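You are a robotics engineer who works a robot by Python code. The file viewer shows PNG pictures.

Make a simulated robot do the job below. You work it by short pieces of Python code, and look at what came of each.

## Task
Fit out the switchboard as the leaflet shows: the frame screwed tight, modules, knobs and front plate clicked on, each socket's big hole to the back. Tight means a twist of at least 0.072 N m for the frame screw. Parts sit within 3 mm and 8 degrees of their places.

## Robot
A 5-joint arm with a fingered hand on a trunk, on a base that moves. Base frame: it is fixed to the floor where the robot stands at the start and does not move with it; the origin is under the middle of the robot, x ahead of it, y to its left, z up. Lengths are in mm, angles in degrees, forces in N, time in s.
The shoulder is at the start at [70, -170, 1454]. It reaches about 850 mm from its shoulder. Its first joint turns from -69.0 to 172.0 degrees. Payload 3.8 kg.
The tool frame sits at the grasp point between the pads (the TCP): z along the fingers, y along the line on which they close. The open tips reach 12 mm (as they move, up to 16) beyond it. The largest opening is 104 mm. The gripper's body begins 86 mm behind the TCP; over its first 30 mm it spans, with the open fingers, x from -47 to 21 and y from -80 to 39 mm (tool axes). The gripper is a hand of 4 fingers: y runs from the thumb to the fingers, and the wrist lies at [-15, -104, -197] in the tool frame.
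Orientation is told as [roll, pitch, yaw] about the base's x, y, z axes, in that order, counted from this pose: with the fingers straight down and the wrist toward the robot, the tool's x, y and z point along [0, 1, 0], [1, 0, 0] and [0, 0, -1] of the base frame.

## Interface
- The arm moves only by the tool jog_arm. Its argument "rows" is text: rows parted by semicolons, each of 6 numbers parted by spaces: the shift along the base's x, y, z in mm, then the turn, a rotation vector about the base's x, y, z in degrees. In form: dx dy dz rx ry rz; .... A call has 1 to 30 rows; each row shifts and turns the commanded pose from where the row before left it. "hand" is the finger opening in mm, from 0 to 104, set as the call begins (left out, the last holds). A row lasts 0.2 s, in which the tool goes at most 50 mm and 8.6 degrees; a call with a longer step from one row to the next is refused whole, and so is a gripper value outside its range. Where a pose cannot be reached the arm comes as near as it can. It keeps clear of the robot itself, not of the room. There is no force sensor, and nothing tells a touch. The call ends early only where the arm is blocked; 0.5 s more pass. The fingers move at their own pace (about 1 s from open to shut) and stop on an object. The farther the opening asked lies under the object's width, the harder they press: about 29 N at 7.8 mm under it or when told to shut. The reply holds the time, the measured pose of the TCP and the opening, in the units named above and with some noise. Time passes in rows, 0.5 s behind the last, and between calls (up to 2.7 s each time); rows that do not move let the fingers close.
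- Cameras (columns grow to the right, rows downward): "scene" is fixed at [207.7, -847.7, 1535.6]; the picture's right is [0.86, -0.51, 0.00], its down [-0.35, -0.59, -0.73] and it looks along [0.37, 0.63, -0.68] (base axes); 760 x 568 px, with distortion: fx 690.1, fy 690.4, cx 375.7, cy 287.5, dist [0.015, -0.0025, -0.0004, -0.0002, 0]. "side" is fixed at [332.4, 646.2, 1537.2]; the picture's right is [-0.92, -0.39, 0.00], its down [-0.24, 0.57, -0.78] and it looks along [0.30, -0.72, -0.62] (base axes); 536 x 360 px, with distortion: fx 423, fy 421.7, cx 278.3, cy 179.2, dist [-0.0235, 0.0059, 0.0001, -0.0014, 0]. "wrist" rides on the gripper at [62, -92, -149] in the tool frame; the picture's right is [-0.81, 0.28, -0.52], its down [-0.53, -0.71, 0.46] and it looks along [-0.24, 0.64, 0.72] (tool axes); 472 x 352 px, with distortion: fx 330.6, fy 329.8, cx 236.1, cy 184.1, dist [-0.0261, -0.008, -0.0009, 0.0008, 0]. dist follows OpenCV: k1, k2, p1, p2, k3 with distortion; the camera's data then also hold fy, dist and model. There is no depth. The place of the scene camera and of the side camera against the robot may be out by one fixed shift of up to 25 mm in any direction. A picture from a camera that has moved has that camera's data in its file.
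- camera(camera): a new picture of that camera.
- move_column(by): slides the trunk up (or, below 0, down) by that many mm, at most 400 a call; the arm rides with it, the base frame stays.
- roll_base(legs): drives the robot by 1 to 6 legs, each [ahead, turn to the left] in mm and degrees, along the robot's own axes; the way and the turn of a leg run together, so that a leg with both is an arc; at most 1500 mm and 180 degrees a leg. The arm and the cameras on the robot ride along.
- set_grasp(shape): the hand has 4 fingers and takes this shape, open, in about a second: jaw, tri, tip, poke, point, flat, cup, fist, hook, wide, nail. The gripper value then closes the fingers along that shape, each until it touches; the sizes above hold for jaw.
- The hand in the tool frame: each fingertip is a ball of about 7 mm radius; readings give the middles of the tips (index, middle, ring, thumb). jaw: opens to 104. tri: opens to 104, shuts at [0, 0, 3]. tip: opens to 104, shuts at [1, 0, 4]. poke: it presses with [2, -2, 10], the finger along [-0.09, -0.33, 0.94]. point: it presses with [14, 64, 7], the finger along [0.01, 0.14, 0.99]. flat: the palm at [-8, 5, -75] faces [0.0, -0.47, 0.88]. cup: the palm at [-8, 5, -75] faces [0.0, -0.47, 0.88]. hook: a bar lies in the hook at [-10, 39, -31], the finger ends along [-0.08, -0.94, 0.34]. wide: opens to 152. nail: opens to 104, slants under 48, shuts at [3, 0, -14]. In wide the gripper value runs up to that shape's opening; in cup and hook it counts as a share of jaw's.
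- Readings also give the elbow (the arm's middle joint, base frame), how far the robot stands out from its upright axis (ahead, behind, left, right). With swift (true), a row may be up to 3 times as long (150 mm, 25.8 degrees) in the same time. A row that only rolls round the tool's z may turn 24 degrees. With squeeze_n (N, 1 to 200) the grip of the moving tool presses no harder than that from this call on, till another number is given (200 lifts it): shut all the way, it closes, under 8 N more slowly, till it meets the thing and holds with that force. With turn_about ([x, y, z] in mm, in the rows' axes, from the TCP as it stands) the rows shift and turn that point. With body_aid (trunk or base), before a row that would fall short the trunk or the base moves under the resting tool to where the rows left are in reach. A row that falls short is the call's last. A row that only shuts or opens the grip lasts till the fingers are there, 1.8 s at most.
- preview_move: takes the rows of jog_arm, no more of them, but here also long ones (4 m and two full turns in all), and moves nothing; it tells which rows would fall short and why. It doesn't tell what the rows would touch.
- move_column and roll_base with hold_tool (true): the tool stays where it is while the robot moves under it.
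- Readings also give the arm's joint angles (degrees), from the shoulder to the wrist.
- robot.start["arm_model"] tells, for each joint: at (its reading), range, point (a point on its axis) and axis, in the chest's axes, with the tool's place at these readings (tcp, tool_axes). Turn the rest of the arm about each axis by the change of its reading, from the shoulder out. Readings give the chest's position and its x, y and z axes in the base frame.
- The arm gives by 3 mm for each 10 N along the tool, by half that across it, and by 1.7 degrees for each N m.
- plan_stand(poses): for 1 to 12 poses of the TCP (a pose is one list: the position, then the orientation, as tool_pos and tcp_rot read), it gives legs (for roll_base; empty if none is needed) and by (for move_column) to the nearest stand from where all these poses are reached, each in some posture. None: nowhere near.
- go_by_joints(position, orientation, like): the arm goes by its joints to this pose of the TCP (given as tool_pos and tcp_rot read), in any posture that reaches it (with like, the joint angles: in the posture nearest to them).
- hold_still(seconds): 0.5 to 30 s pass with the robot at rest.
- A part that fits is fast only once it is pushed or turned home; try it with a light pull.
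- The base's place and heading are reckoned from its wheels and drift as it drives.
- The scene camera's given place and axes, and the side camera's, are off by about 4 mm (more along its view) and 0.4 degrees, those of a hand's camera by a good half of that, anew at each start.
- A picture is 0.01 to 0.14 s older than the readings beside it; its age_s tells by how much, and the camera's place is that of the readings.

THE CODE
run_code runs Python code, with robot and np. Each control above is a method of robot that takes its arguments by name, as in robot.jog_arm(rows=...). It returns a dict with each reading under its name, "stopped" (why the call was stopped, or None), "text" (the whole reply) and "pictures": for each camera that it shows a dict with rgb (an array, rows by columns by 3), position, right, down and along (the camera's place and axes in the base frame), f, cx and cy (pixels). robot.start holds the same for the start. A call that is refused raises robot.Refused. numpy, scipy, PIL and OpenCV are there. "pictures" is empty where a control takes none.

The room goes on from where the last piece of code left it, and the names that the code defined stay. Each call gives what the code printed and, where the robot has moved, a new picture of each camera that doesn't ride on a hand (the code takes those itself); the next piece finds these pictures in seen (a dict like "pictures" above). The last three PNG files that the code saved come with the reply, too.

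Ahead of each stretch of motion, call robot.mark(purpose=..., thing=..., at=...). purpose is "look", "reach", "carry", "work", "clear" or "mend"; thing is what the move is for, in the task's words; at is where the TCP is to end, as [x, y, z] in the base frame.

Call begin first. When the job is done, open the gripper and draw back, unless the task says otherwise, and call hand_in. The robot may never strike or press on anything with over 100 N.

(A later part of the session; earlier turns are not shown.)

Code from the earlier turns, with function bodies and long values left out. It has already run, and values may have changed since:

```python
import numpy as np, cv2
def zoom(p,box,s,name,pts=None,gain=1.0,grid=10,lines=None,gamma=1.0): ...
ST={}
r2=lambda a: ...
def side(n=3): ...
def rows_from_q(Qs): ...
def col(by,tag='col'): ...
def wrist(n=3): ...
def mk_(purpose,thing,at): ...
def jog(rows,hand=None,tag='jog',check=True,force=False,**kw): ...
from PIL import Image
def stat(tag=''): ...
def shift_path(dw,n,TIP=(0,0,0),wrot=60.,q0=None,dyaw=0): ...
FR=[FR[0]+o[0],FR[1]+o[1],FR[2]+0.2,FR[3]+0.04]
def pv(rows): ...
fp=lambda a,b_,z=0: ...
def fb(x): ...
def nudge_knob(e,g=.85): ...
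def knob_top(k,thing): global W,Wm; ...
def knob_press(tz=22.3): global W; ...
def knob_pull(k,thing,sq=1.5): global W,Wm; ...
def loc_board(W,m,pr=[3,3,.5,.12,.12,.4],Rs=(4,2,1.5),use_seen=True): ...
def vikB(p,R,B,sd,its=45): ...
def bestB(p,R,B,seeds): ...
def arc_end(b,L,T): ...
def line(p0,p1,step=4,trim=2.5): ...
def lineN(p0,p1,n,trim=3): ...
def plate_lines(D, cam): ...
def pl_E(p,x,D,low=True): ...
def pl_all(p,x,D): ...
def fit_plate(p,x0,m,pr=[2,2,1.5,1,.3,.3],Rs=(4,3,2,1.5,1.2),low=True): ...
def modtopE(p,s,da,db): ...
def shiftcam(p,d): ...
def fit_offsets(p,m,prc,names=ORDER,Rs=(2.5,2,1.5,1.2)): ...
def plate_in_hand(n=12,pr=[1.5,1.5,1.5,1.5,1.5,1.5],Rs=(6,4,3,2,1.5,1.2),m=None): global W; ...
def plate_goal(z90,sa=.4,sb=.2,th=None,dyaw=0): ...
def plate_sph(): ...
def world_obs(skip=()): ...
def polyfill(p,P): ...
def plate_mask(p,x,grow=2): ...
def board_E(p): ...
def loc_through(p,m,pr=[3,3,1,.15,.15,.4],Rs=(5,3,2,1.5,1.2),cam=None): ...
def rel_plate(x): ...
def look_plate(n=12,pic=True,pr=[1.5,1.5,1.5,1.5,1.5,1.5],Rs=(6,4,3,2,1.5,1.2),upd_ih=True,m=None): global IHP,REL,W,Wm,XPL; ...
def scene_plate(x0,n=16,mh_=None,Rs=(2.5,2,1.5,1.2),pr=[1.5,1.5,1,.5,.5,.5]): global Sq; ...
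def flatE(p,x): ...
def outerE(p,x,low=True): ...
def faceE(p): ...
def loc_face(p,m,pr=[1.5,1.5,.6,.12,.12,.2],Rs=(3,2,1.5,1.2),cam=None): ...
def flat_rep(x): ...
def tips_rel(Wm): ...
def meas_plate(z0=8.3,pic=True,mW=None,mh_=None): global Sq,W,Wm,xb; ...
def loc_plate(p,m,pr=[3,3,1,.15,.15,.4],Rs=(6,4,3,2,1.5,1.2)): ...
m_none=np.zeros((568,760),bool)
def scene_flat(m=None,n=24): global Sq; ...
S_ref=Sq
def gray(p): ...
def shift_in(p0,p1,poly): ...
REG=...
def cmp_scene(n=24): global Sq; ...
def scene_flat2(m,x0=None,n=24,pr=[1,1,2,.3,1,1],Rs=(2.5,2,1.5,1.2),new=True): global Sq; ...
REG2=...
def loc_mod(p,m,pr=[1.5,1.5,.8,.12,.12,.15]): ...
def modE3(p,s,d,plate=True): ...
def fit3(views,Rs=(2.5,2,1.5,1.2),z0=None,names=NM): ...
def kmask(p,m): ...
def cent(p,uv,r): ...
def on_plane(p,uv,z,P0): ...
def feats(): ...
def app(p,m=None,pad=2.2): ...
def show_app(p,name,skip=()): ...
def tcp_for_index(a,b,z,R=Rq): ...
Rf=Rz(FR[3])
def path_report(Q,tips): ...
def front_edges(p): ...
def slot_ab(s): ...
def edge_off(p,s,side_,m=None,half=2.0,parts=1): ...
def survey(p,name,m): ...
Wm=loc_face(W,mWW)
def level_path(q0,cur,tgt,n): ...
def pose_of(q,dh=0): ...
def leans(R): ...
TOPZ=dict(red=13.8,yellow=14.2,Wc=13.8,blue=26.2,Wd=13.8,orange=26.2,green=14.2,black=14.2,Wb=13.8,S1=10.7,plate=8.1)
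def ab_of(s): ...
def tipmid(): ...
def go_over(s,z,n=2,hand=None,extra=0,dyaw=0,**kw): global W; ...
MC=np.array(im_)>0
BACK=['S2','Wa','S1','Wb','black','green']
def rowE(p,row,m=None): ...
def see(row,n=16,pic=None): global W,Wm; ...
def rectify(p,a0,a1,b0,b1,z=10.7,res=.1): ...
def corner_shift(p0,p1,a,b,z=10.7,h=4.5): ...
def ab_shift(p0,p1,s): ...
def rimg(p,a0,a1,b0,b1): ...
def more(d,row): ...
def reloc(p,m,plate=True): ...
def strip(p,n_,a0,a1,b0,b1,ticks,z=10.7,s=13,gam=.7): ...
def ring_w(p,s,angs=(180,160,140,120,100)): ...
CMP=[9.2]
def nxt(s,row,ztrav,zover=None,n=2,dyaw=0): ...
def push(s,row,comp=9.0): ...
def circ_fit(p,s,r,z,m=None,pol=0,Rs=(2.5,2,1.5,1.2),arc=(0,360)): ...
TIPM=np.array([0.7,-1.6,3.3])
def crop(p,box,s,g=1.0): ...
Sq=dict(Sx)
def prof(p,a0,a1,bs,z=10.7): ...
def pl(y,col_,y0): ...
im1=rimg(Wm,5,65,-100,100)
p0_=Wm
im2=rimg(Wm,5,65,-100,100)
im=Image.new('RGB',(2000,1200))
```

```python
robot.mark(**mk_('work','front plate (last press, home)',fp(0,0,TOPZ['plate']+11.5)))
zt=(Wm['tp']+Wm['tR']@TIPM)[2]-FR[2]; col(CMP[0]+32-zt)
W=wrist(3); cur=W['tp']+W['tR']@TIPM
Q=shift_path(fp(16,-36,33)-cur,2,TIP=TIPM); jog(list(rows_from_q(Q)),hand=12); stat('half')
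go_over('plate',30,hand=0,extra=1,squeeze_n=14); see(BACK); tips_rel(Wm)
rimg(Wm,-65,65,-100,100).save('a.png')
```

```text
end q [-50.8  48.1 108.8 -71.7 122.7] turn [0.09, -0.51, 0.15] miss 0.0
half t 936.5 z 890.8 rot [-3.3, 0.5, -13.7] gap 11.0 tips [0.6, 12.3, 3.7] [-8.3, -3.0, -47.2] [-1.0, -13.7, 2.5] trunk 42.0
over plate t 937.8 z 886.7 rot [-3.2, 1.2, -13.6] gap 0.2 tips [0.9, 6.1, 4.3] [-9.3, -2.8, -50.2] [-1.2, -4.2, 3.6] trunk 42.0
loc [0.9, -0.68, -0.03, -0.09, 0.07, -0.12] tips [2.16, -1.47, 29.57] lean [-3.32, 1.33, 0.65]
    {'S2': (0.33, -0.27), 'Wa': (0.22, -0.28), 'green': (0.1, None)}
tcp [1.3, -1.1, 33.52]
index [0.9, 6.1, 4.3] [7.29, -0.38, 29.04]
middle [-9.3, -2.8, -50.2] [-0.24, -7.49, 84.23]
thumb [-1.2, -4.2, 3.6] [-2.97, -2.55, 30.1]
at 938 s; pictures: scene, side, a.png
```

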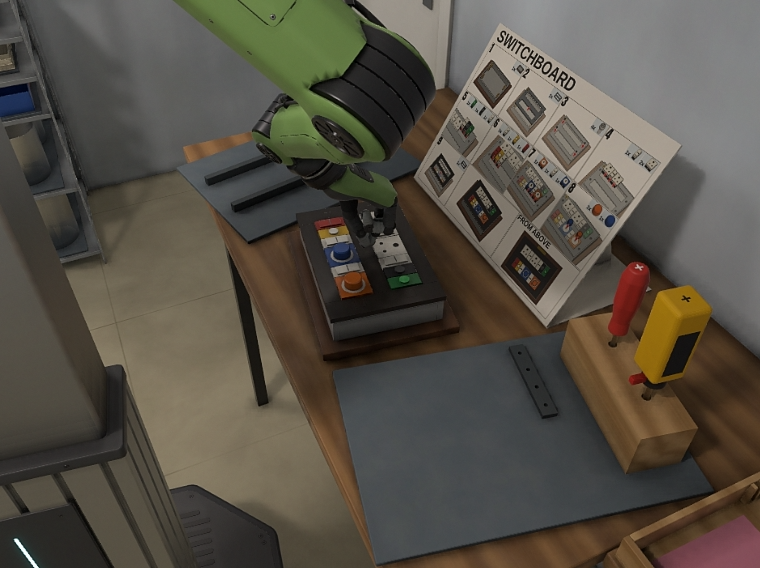

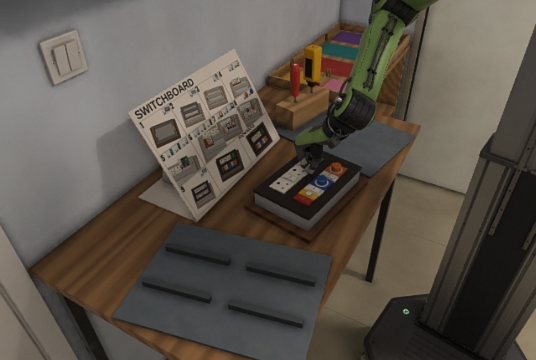

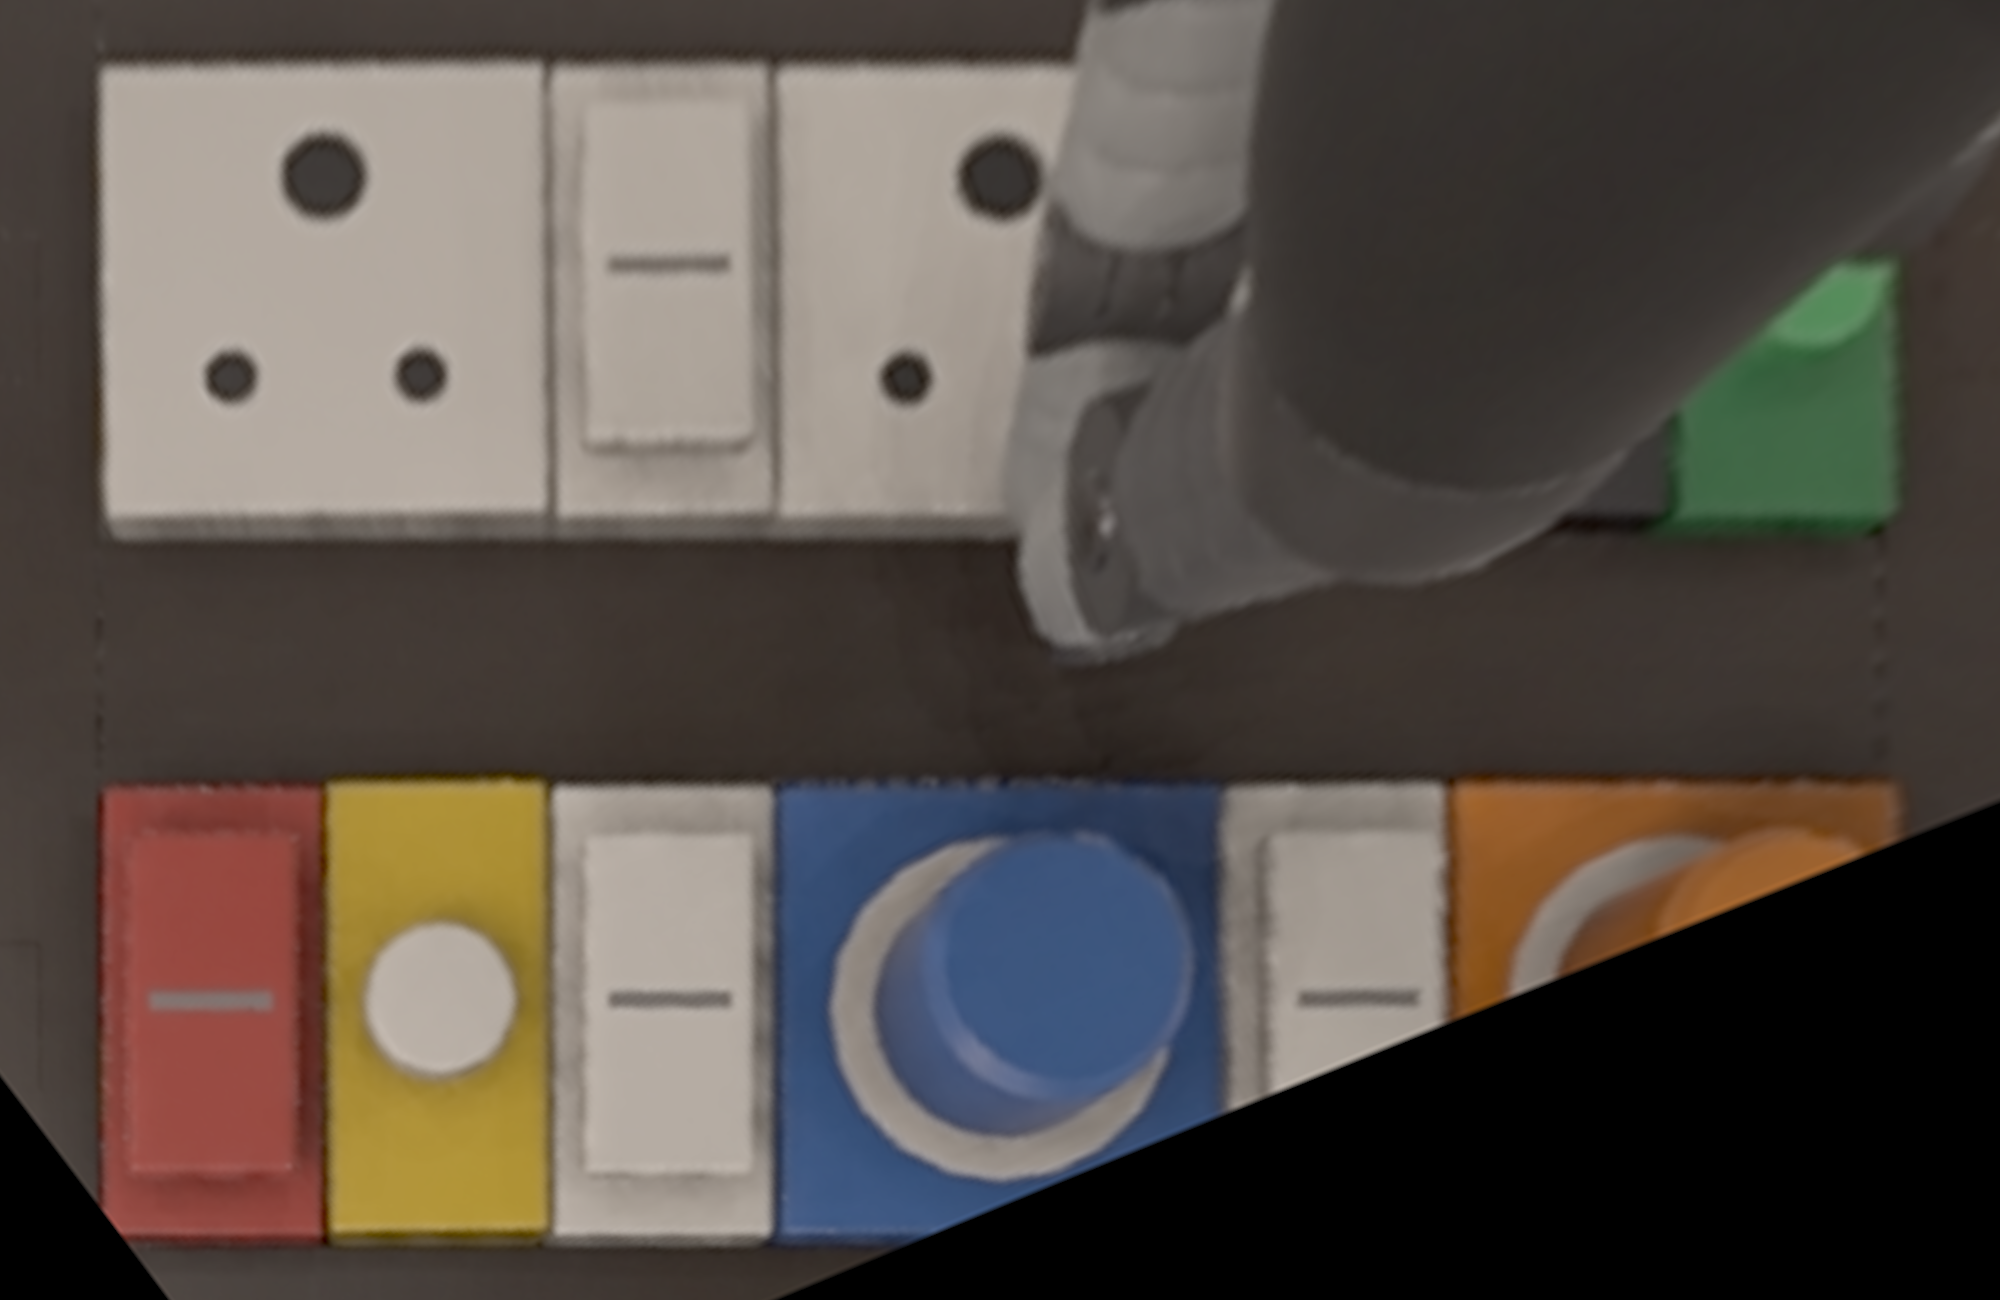

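```python
push('plate',BACK,8.7); meas_plate(mW=MC)
```

```text
press plate t 938.8 z 874.7 rot [-3.2, 0.4, -13.9] gap 0.2 tips [0.9, 6.1, 4.3] [-9.5, -2.3, -59.7] [-1.3, -2.2, 3.4] trunk 65.0
loc [0.96, -0.51, 0.16, -0.09, 0.07, -0.01] tips [3.58, -1.51, 16.92] lean [-3.28, 0.48, 0.54]
    {'S2': (0.35, -0.22), 'Wa': (0.23, -0.27), 'green': (0.11, None)}
compression 9.77
fit [(160, 150)]
loc [0.96, -0.53, 0.15, -0.22, 0.07, -0.1] sd [0.05, 0.03, 0.08, 0.06, 0.05, 0.03]
tcp [1.67, -1.13, 20.75]
index [0.9, 6.1, 4.3] [7.73, -0.44, 16.36]
middle [-9.5, -2.3, -59.7] [-0.1, -7.09, 80.93]
thumb [-1.3, -2.2, 3.4] [-0.54, -2.65, 17.45]
fit [(206, 162)]
plate a,b,top [-0.7, 0.06, 7.82] yaw 0.05 corner tops {'BL': 7.79, 'BR': 7.62, 'FL': 8.02, 'FRt': 7.85}
fit [(56, 56)]
plate a,b,top [0.31, 0.02, 8.09] yaw 0.03 corner tops {'BL': 7.65, 'BR': 8.39, 'FL': 7.79, 'FRt': 8.52}
fit [(55, 54), (206, 157)]
plate a,b,top [-0.84, -0.32, 8.39] yaw -0.02 corner tops {'BL': 8.89, 'BR': 8.33, 'FL': 8.45, 'FRt': 7.9}
at 939 s; pictures: scene, side, a.png, b.png
```

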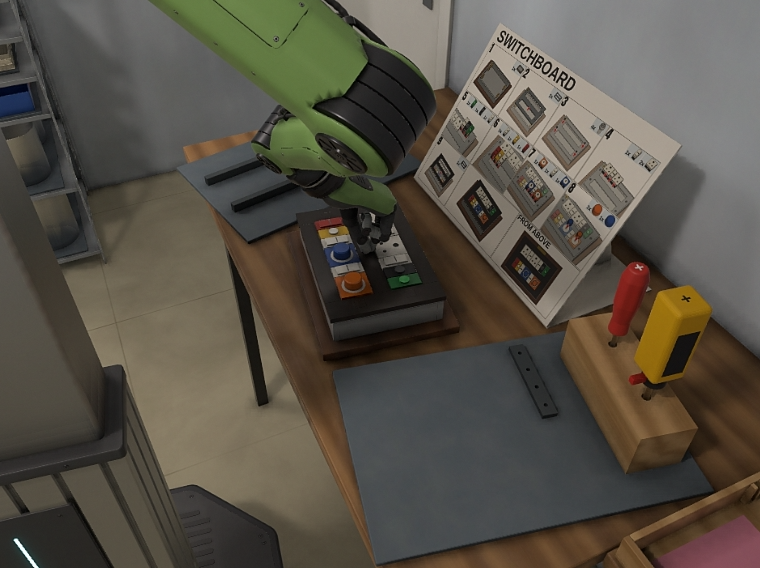

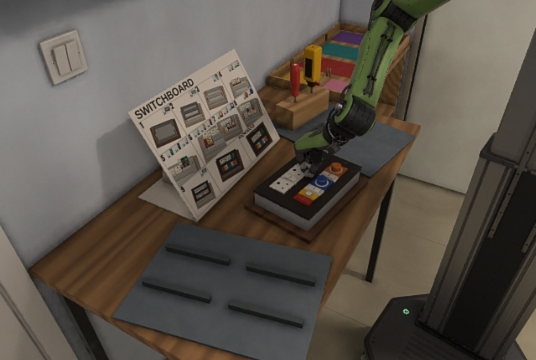

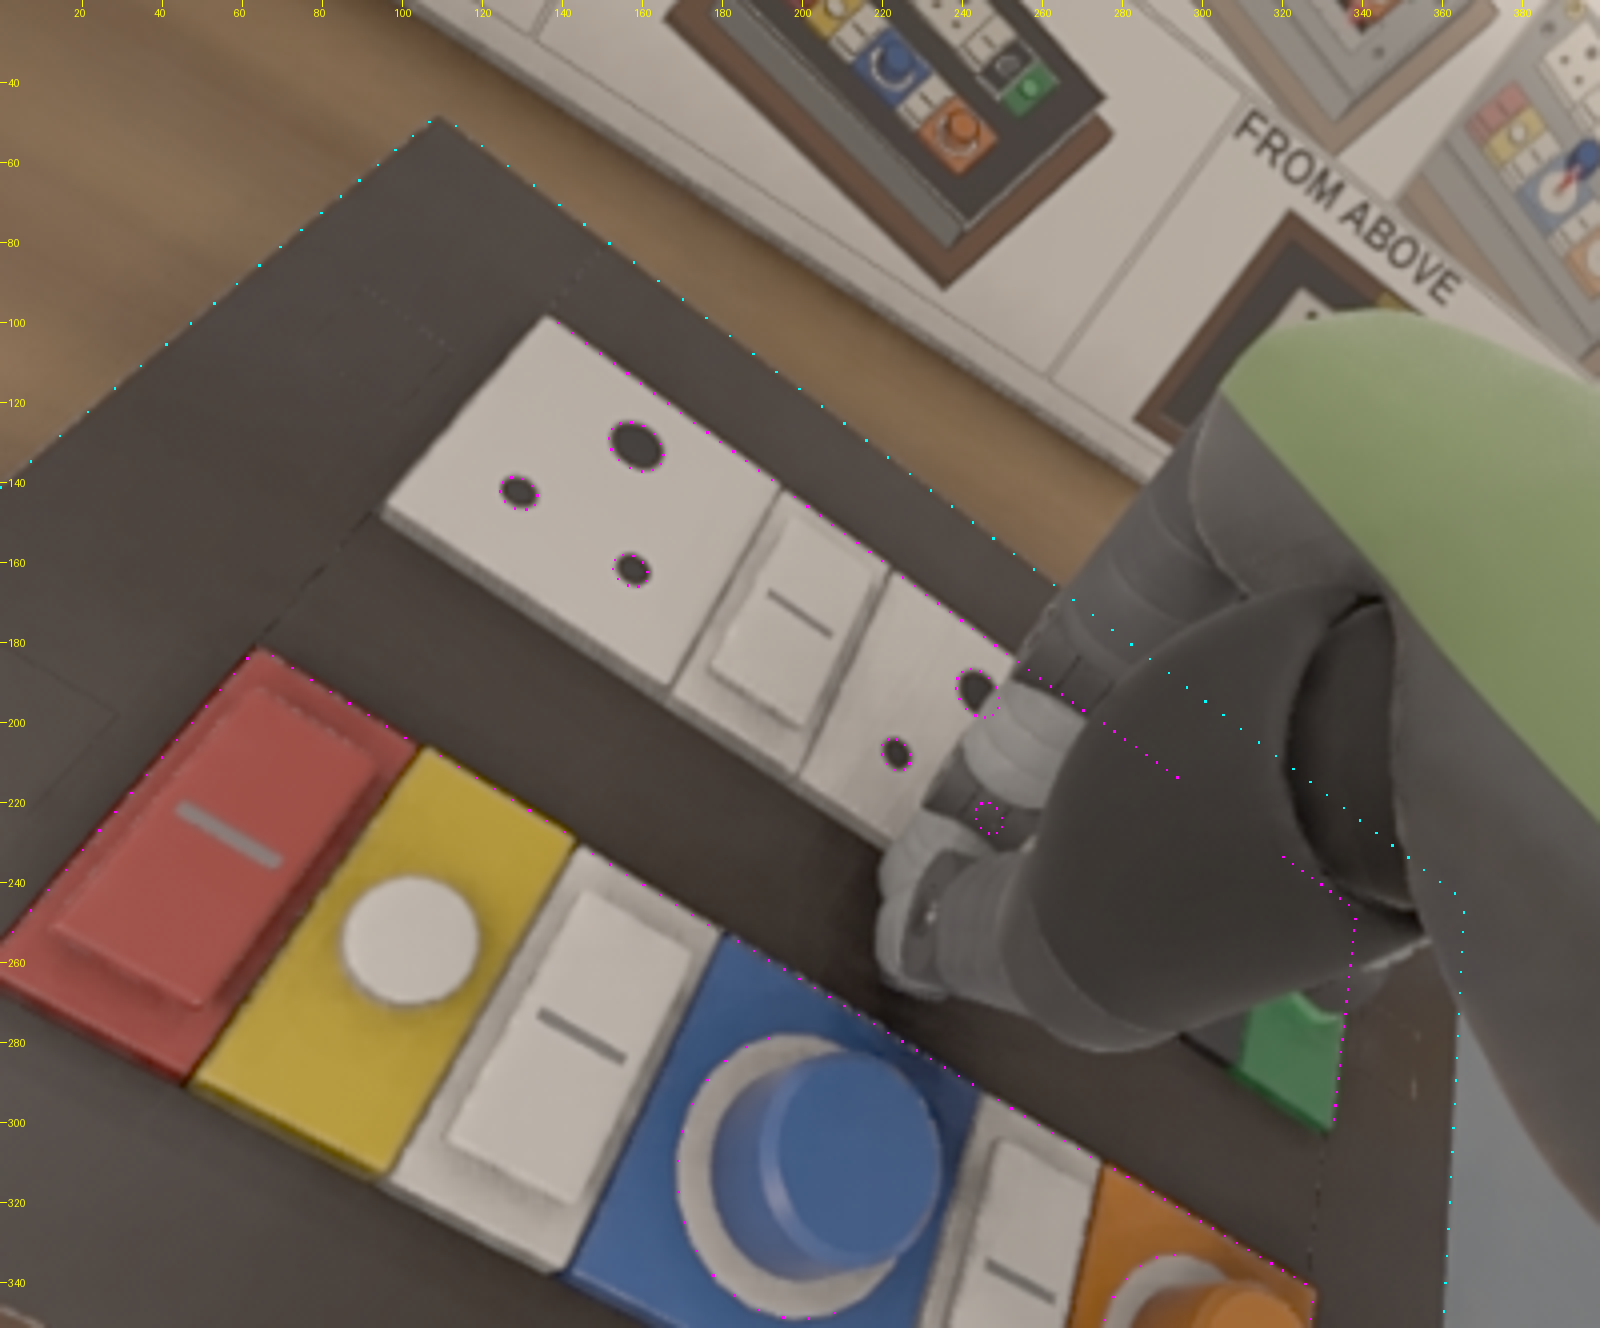

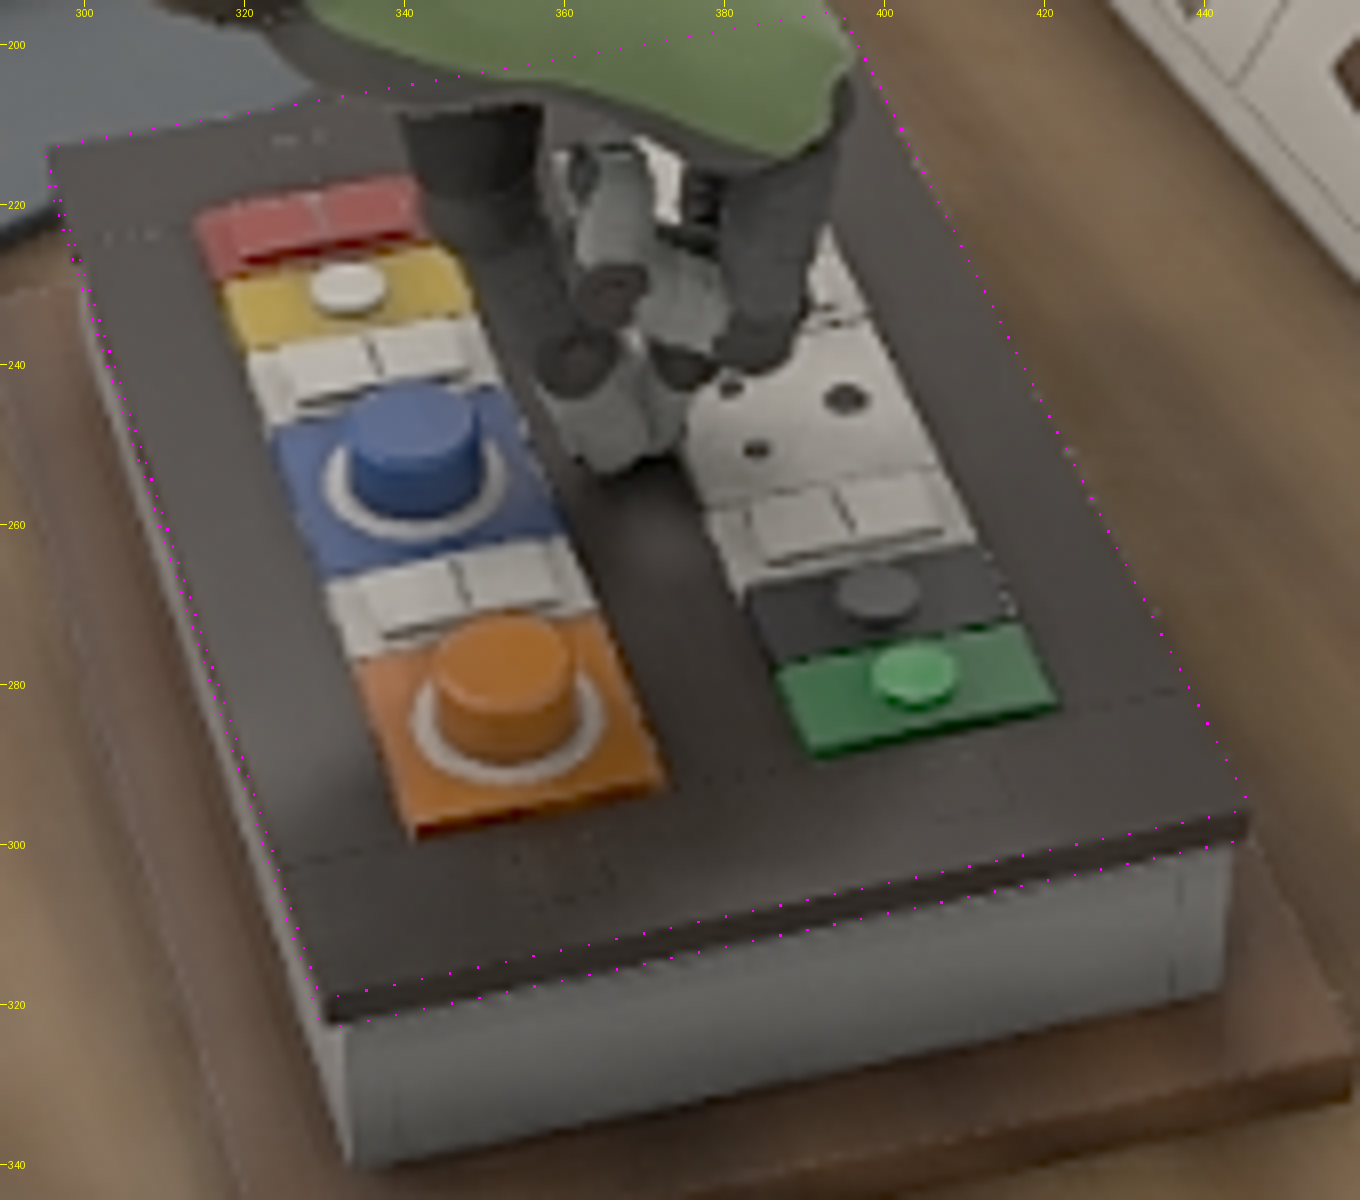

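```python
for dw in ([-60,0,90],[-80,20,100],[-100,40,120]):
    Q=shift_path(Rf@np.array(dw,float),4,TIP=TIPM); rows=rows_from_q(Q); print(np.round(rows,1)); print(pv(rows)[:200])
print(ST['elbow'] if 'elbow' in ST else list(ST.keys()))
```

```text
end q [-48.7  48.7 133.5 -98.6 121.8] turn [0.0, -1.56, 0.28] miss 0.0
[[-14.6   3.7  22.5   0.   -0.5   0.1]
 [-14.6   3.7  22.5   0.   -0.4   0.1]
 [-14.6   3.7  22.5   0.   -0.4   0.1]
 [-14.5   3.7  22.5  -0.   -0.3   0. ]]
every row is in reach
end q [ -42.2   43.9  135.6 -104.8  115.2] turn [-0.01, -0.08, 0.01] miss 0.0
[[-18.1   9.8  25.    0.   -0.3   0.1]
 [-18.1   9.8  25.   -0.   -0.2   0. ]
 [-18.1   9.8  25.   -0.    0.   -0. ]
 [-18.1   9.8  25.    0.    0.3  -0.1]]
every row is in reach
end q [ -35.7   40.2  138.8 -112.5  109.5] turn [0.22, 1.17, -0.08] miss 0.0
[[-21.7  15.9  30.    0.   -0.3   0.1]
 [-21.7  15.9  30.   -0.   -0.   -0. ]
 [-21.7  15.9  30.    0.    0.4  -0.1]
 [-21.7  15.9  30.    0.2   1.   -0.1]]
every row is in reach
[487.8, -371.4, 1226.6]
at 939 s; pictures: scene, side
```

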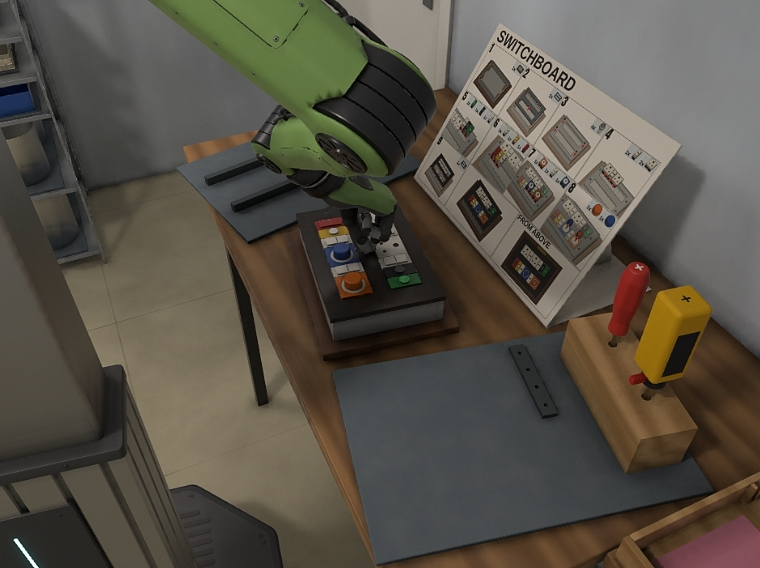

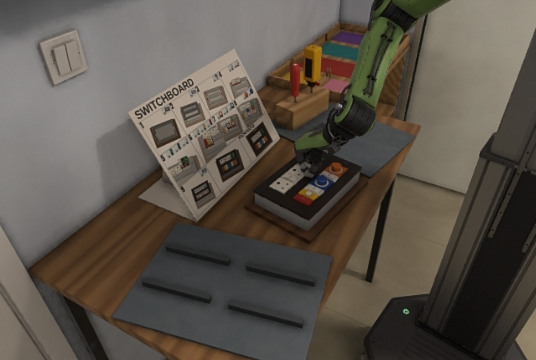

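```python
robot.mark(**mk_('clear','front plate (let go and draw back)',fp(-78,20,20.7+45+100)))
col(55); stat('up')
Q=shift_path(Rf@np.array([-80,20,100.]),4,TIP=TIPM)
jog(list(rows_from_q(Q))+[np.zeros(6)],hand=90,squeeze_n=200); stat('clear')
xs=scene_flat2(m_none)
print({k:r2(shift_in(S_ref,Sq,v)) for k,v in {**REG,**REG2}.items()})
zoom(Sq,(285,185,465,365),8,'a.png',gamma=.7)
Sd=side(24); zoom(Sd,(240,140,380,245),10,'b.png',gamma=.7)
W=wrist(12); zoom(W,(0,0,472,352),3,'c.png',gamma=.7,grid=0)
```

```text
up t 940.0 z 919.2 rot [-3.2, 1.2, -13.6] gap 0.2 tips [0.9, 6.1, 4.3] [-9.5, -2.3, -59.7] [-1.3, -2.2, 3.4] trunk 10.0
end q [ -42.2   43.3  134.7 -103.6  114.8] turn [-0.0, -0.02, 0.0] miss 0.0
clear t 941.8 z 1018.2 rot [-3.3, 1.3, -13.8] gap 92.8 tips [-0.2, 50.8, 5.0] [-9.1, -3.6, -47.1] [-0.5, -53.0, 3.4] trunk 10.0
fit [(251, 206)]
plate a,b,top [-0.91, -0.26, 8.15] yaw 0.05 corner tops {'BL': 8.03, 'BR': 7.93, 'FL': 8.38, 'FRt': 8.28}
{'S2 holes': [-0.88, 0.32], 'plate far corner': [-0.91, 0.02], 'plate near corner': [-0.44, -0.49], 'orange': [-0.74, 0.16], 'wood corner': [-0.76, 0.01], 'leaflet': [-0.12, -0.11], 'near back corner': [-0.73, -0.11], 'near edge mid': [0.11, 0.01], 'front edge mid': [1.04, 4.3], 'back edge mid': [-0.81, 0.0], 'red': [-0.9, 0.09], 'yellow': [-0.7, 0.02], 'S1': [-0.69, 0.08], 'green': [-0.63, 0.09]}
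at 942 s; pictures: scene, side, a.png, b.png, c.png
```

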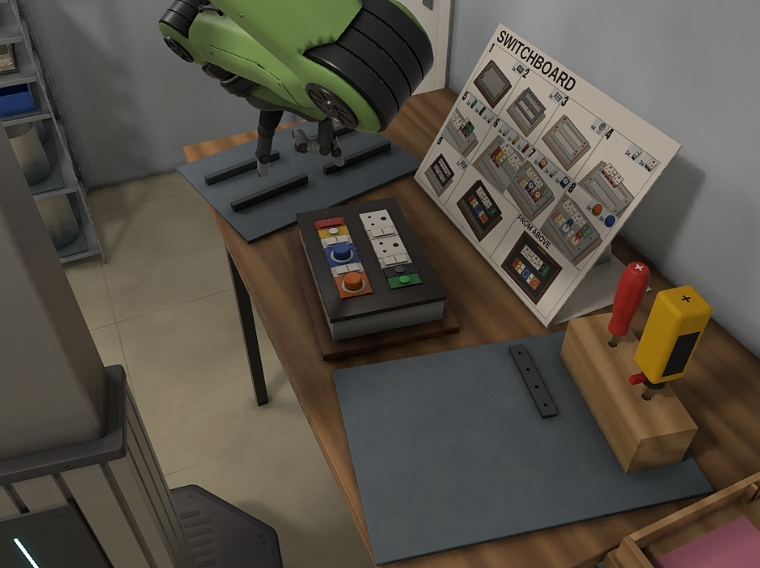

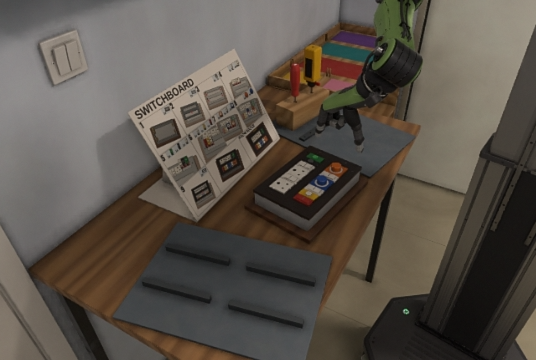

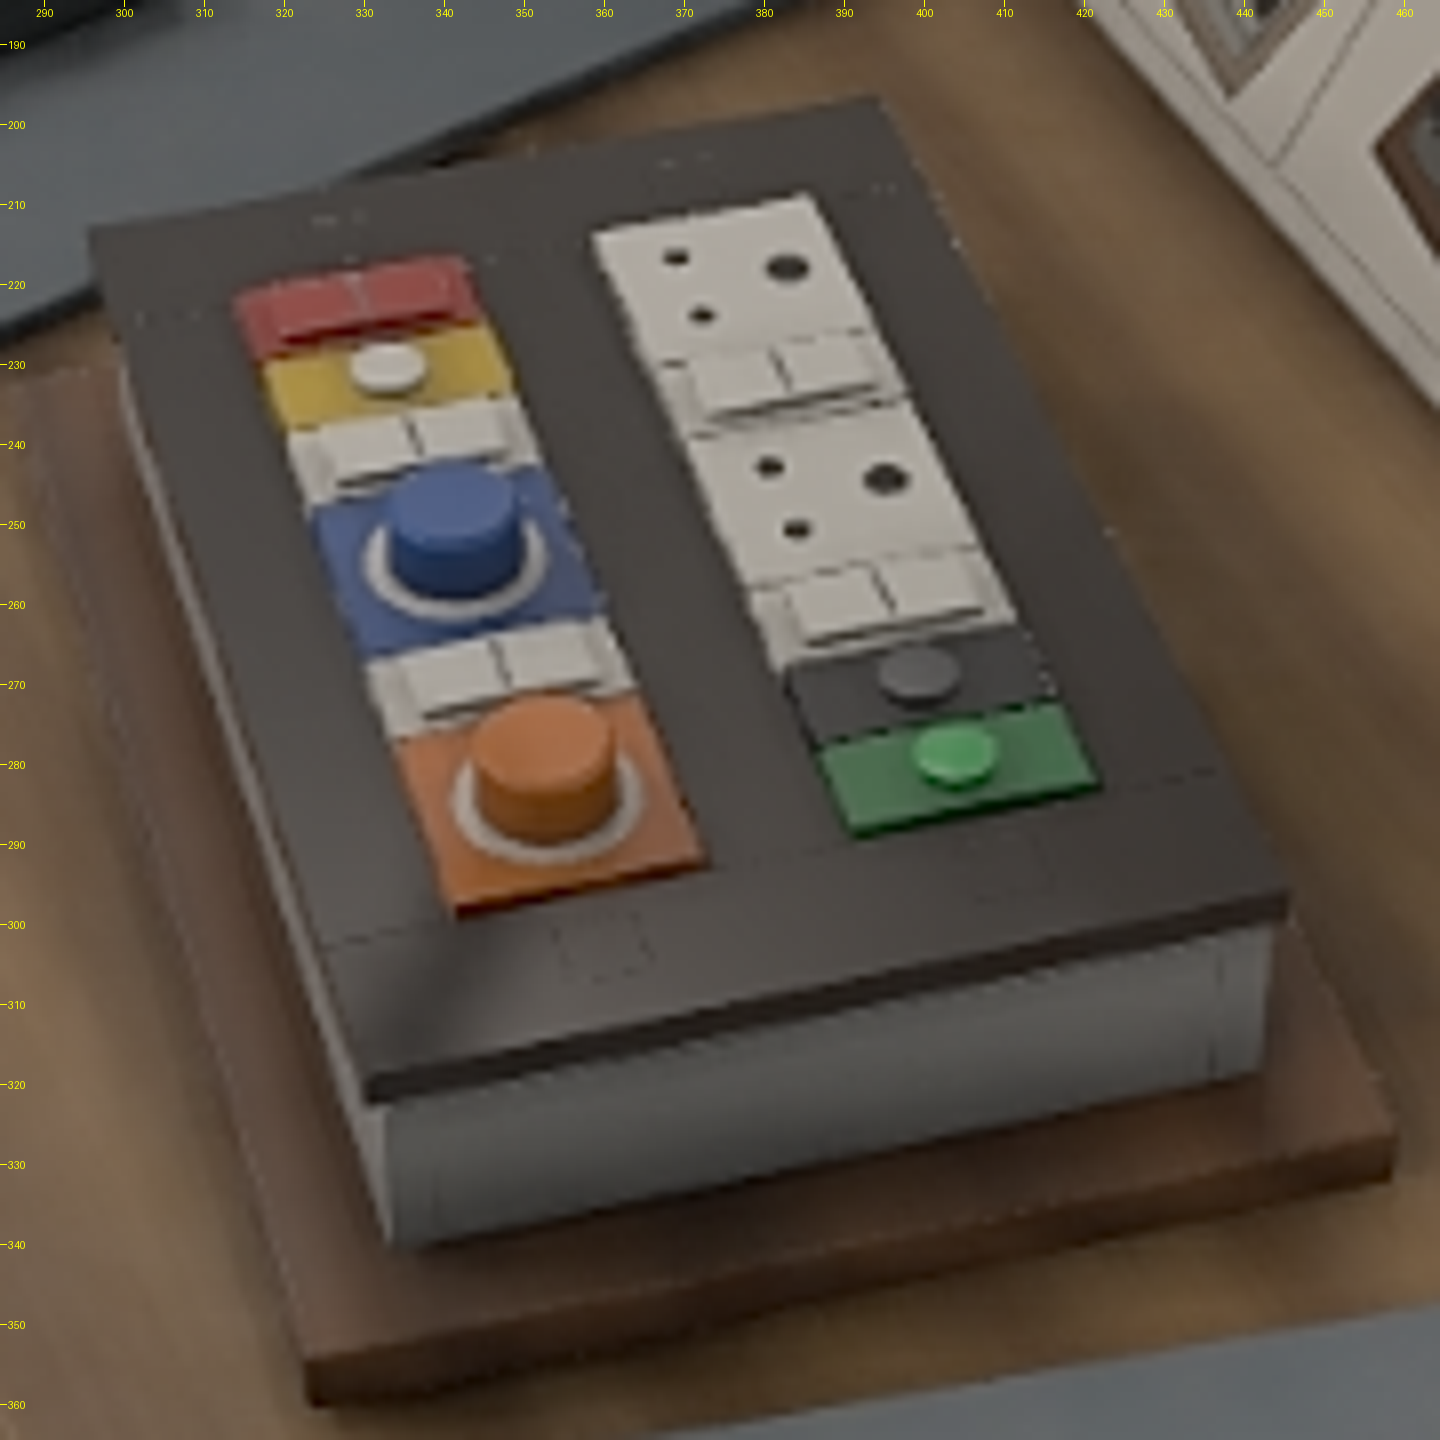

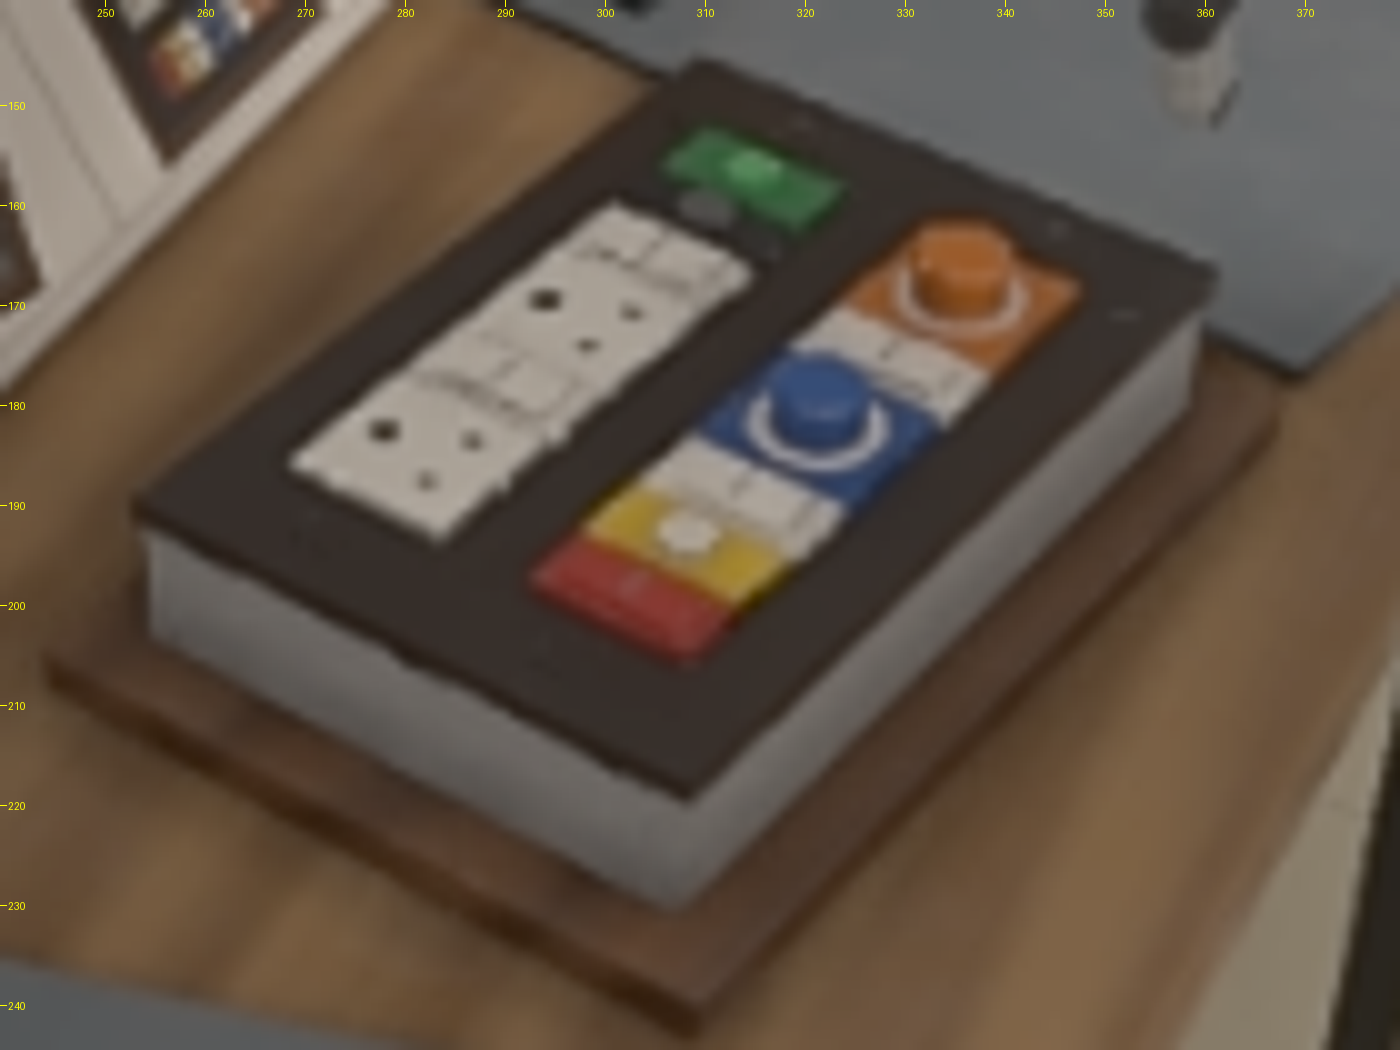

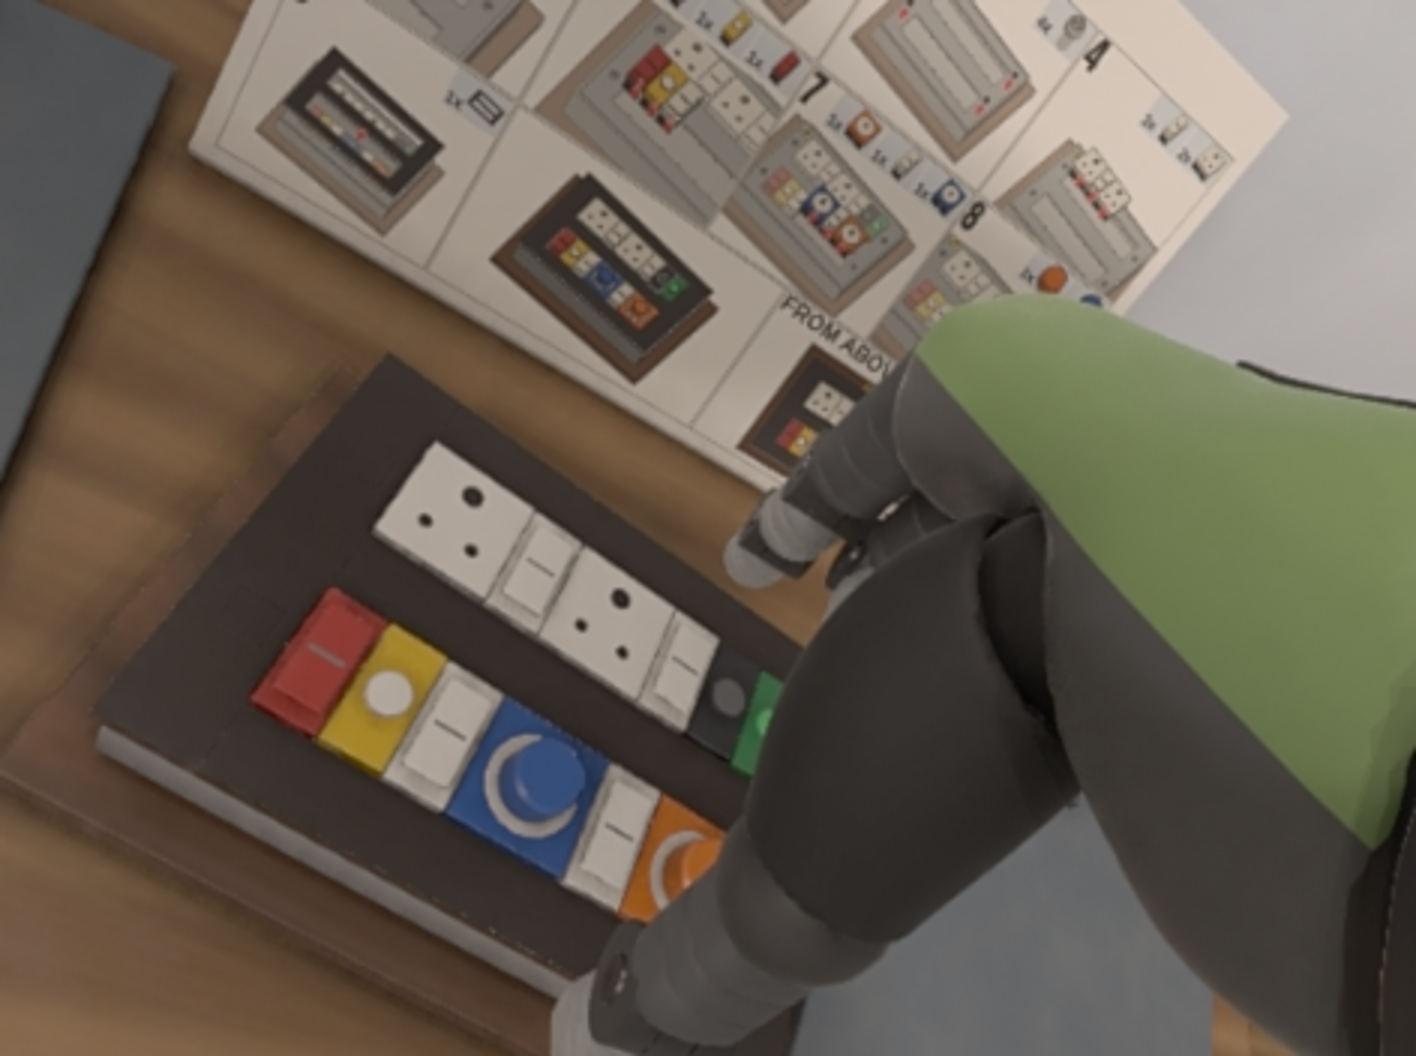

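```python
s0=robot.start['pictures']
im=Image.new('RGB',(1520,568+360))
u8=lambda p:Image.fromarray(np.clip(p['rgb'],0,255).astype(np.uint8))
im.paste(u8(s0['scene']),(0,0)); im.paste(u8(Sq),(760,0)); im.paste(u8(s0['side']),(0,568)); im.paste(u8(Sd),(760,568)); im.save('a.png')
```

```text
at 942 s; pictures: a.png
```

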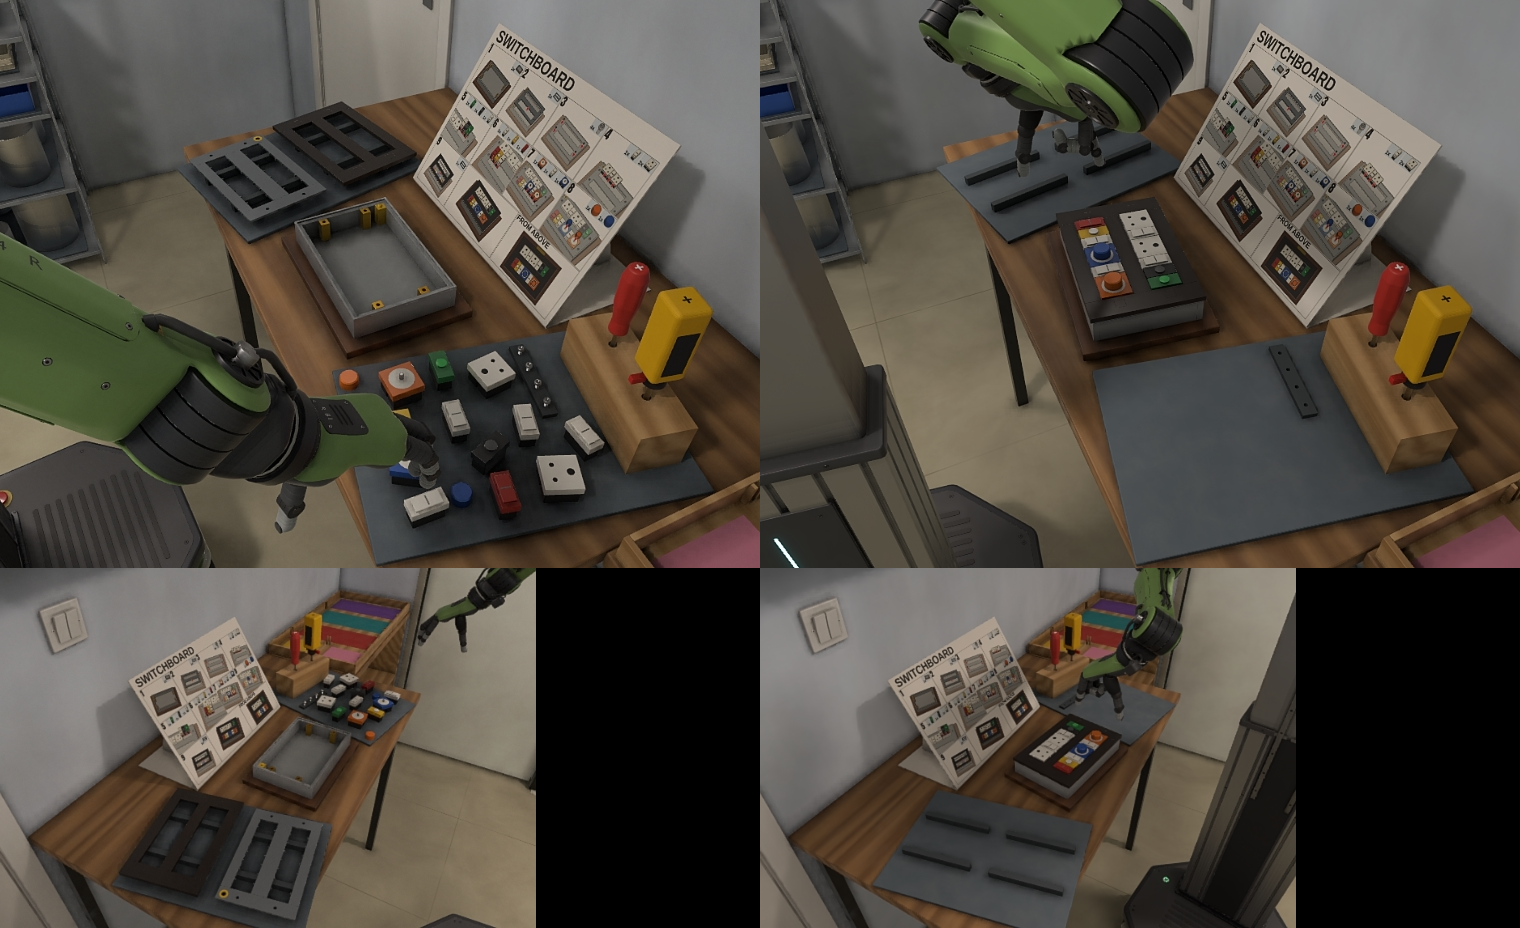

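Request:
hand_in()

```text
Handed in.
```

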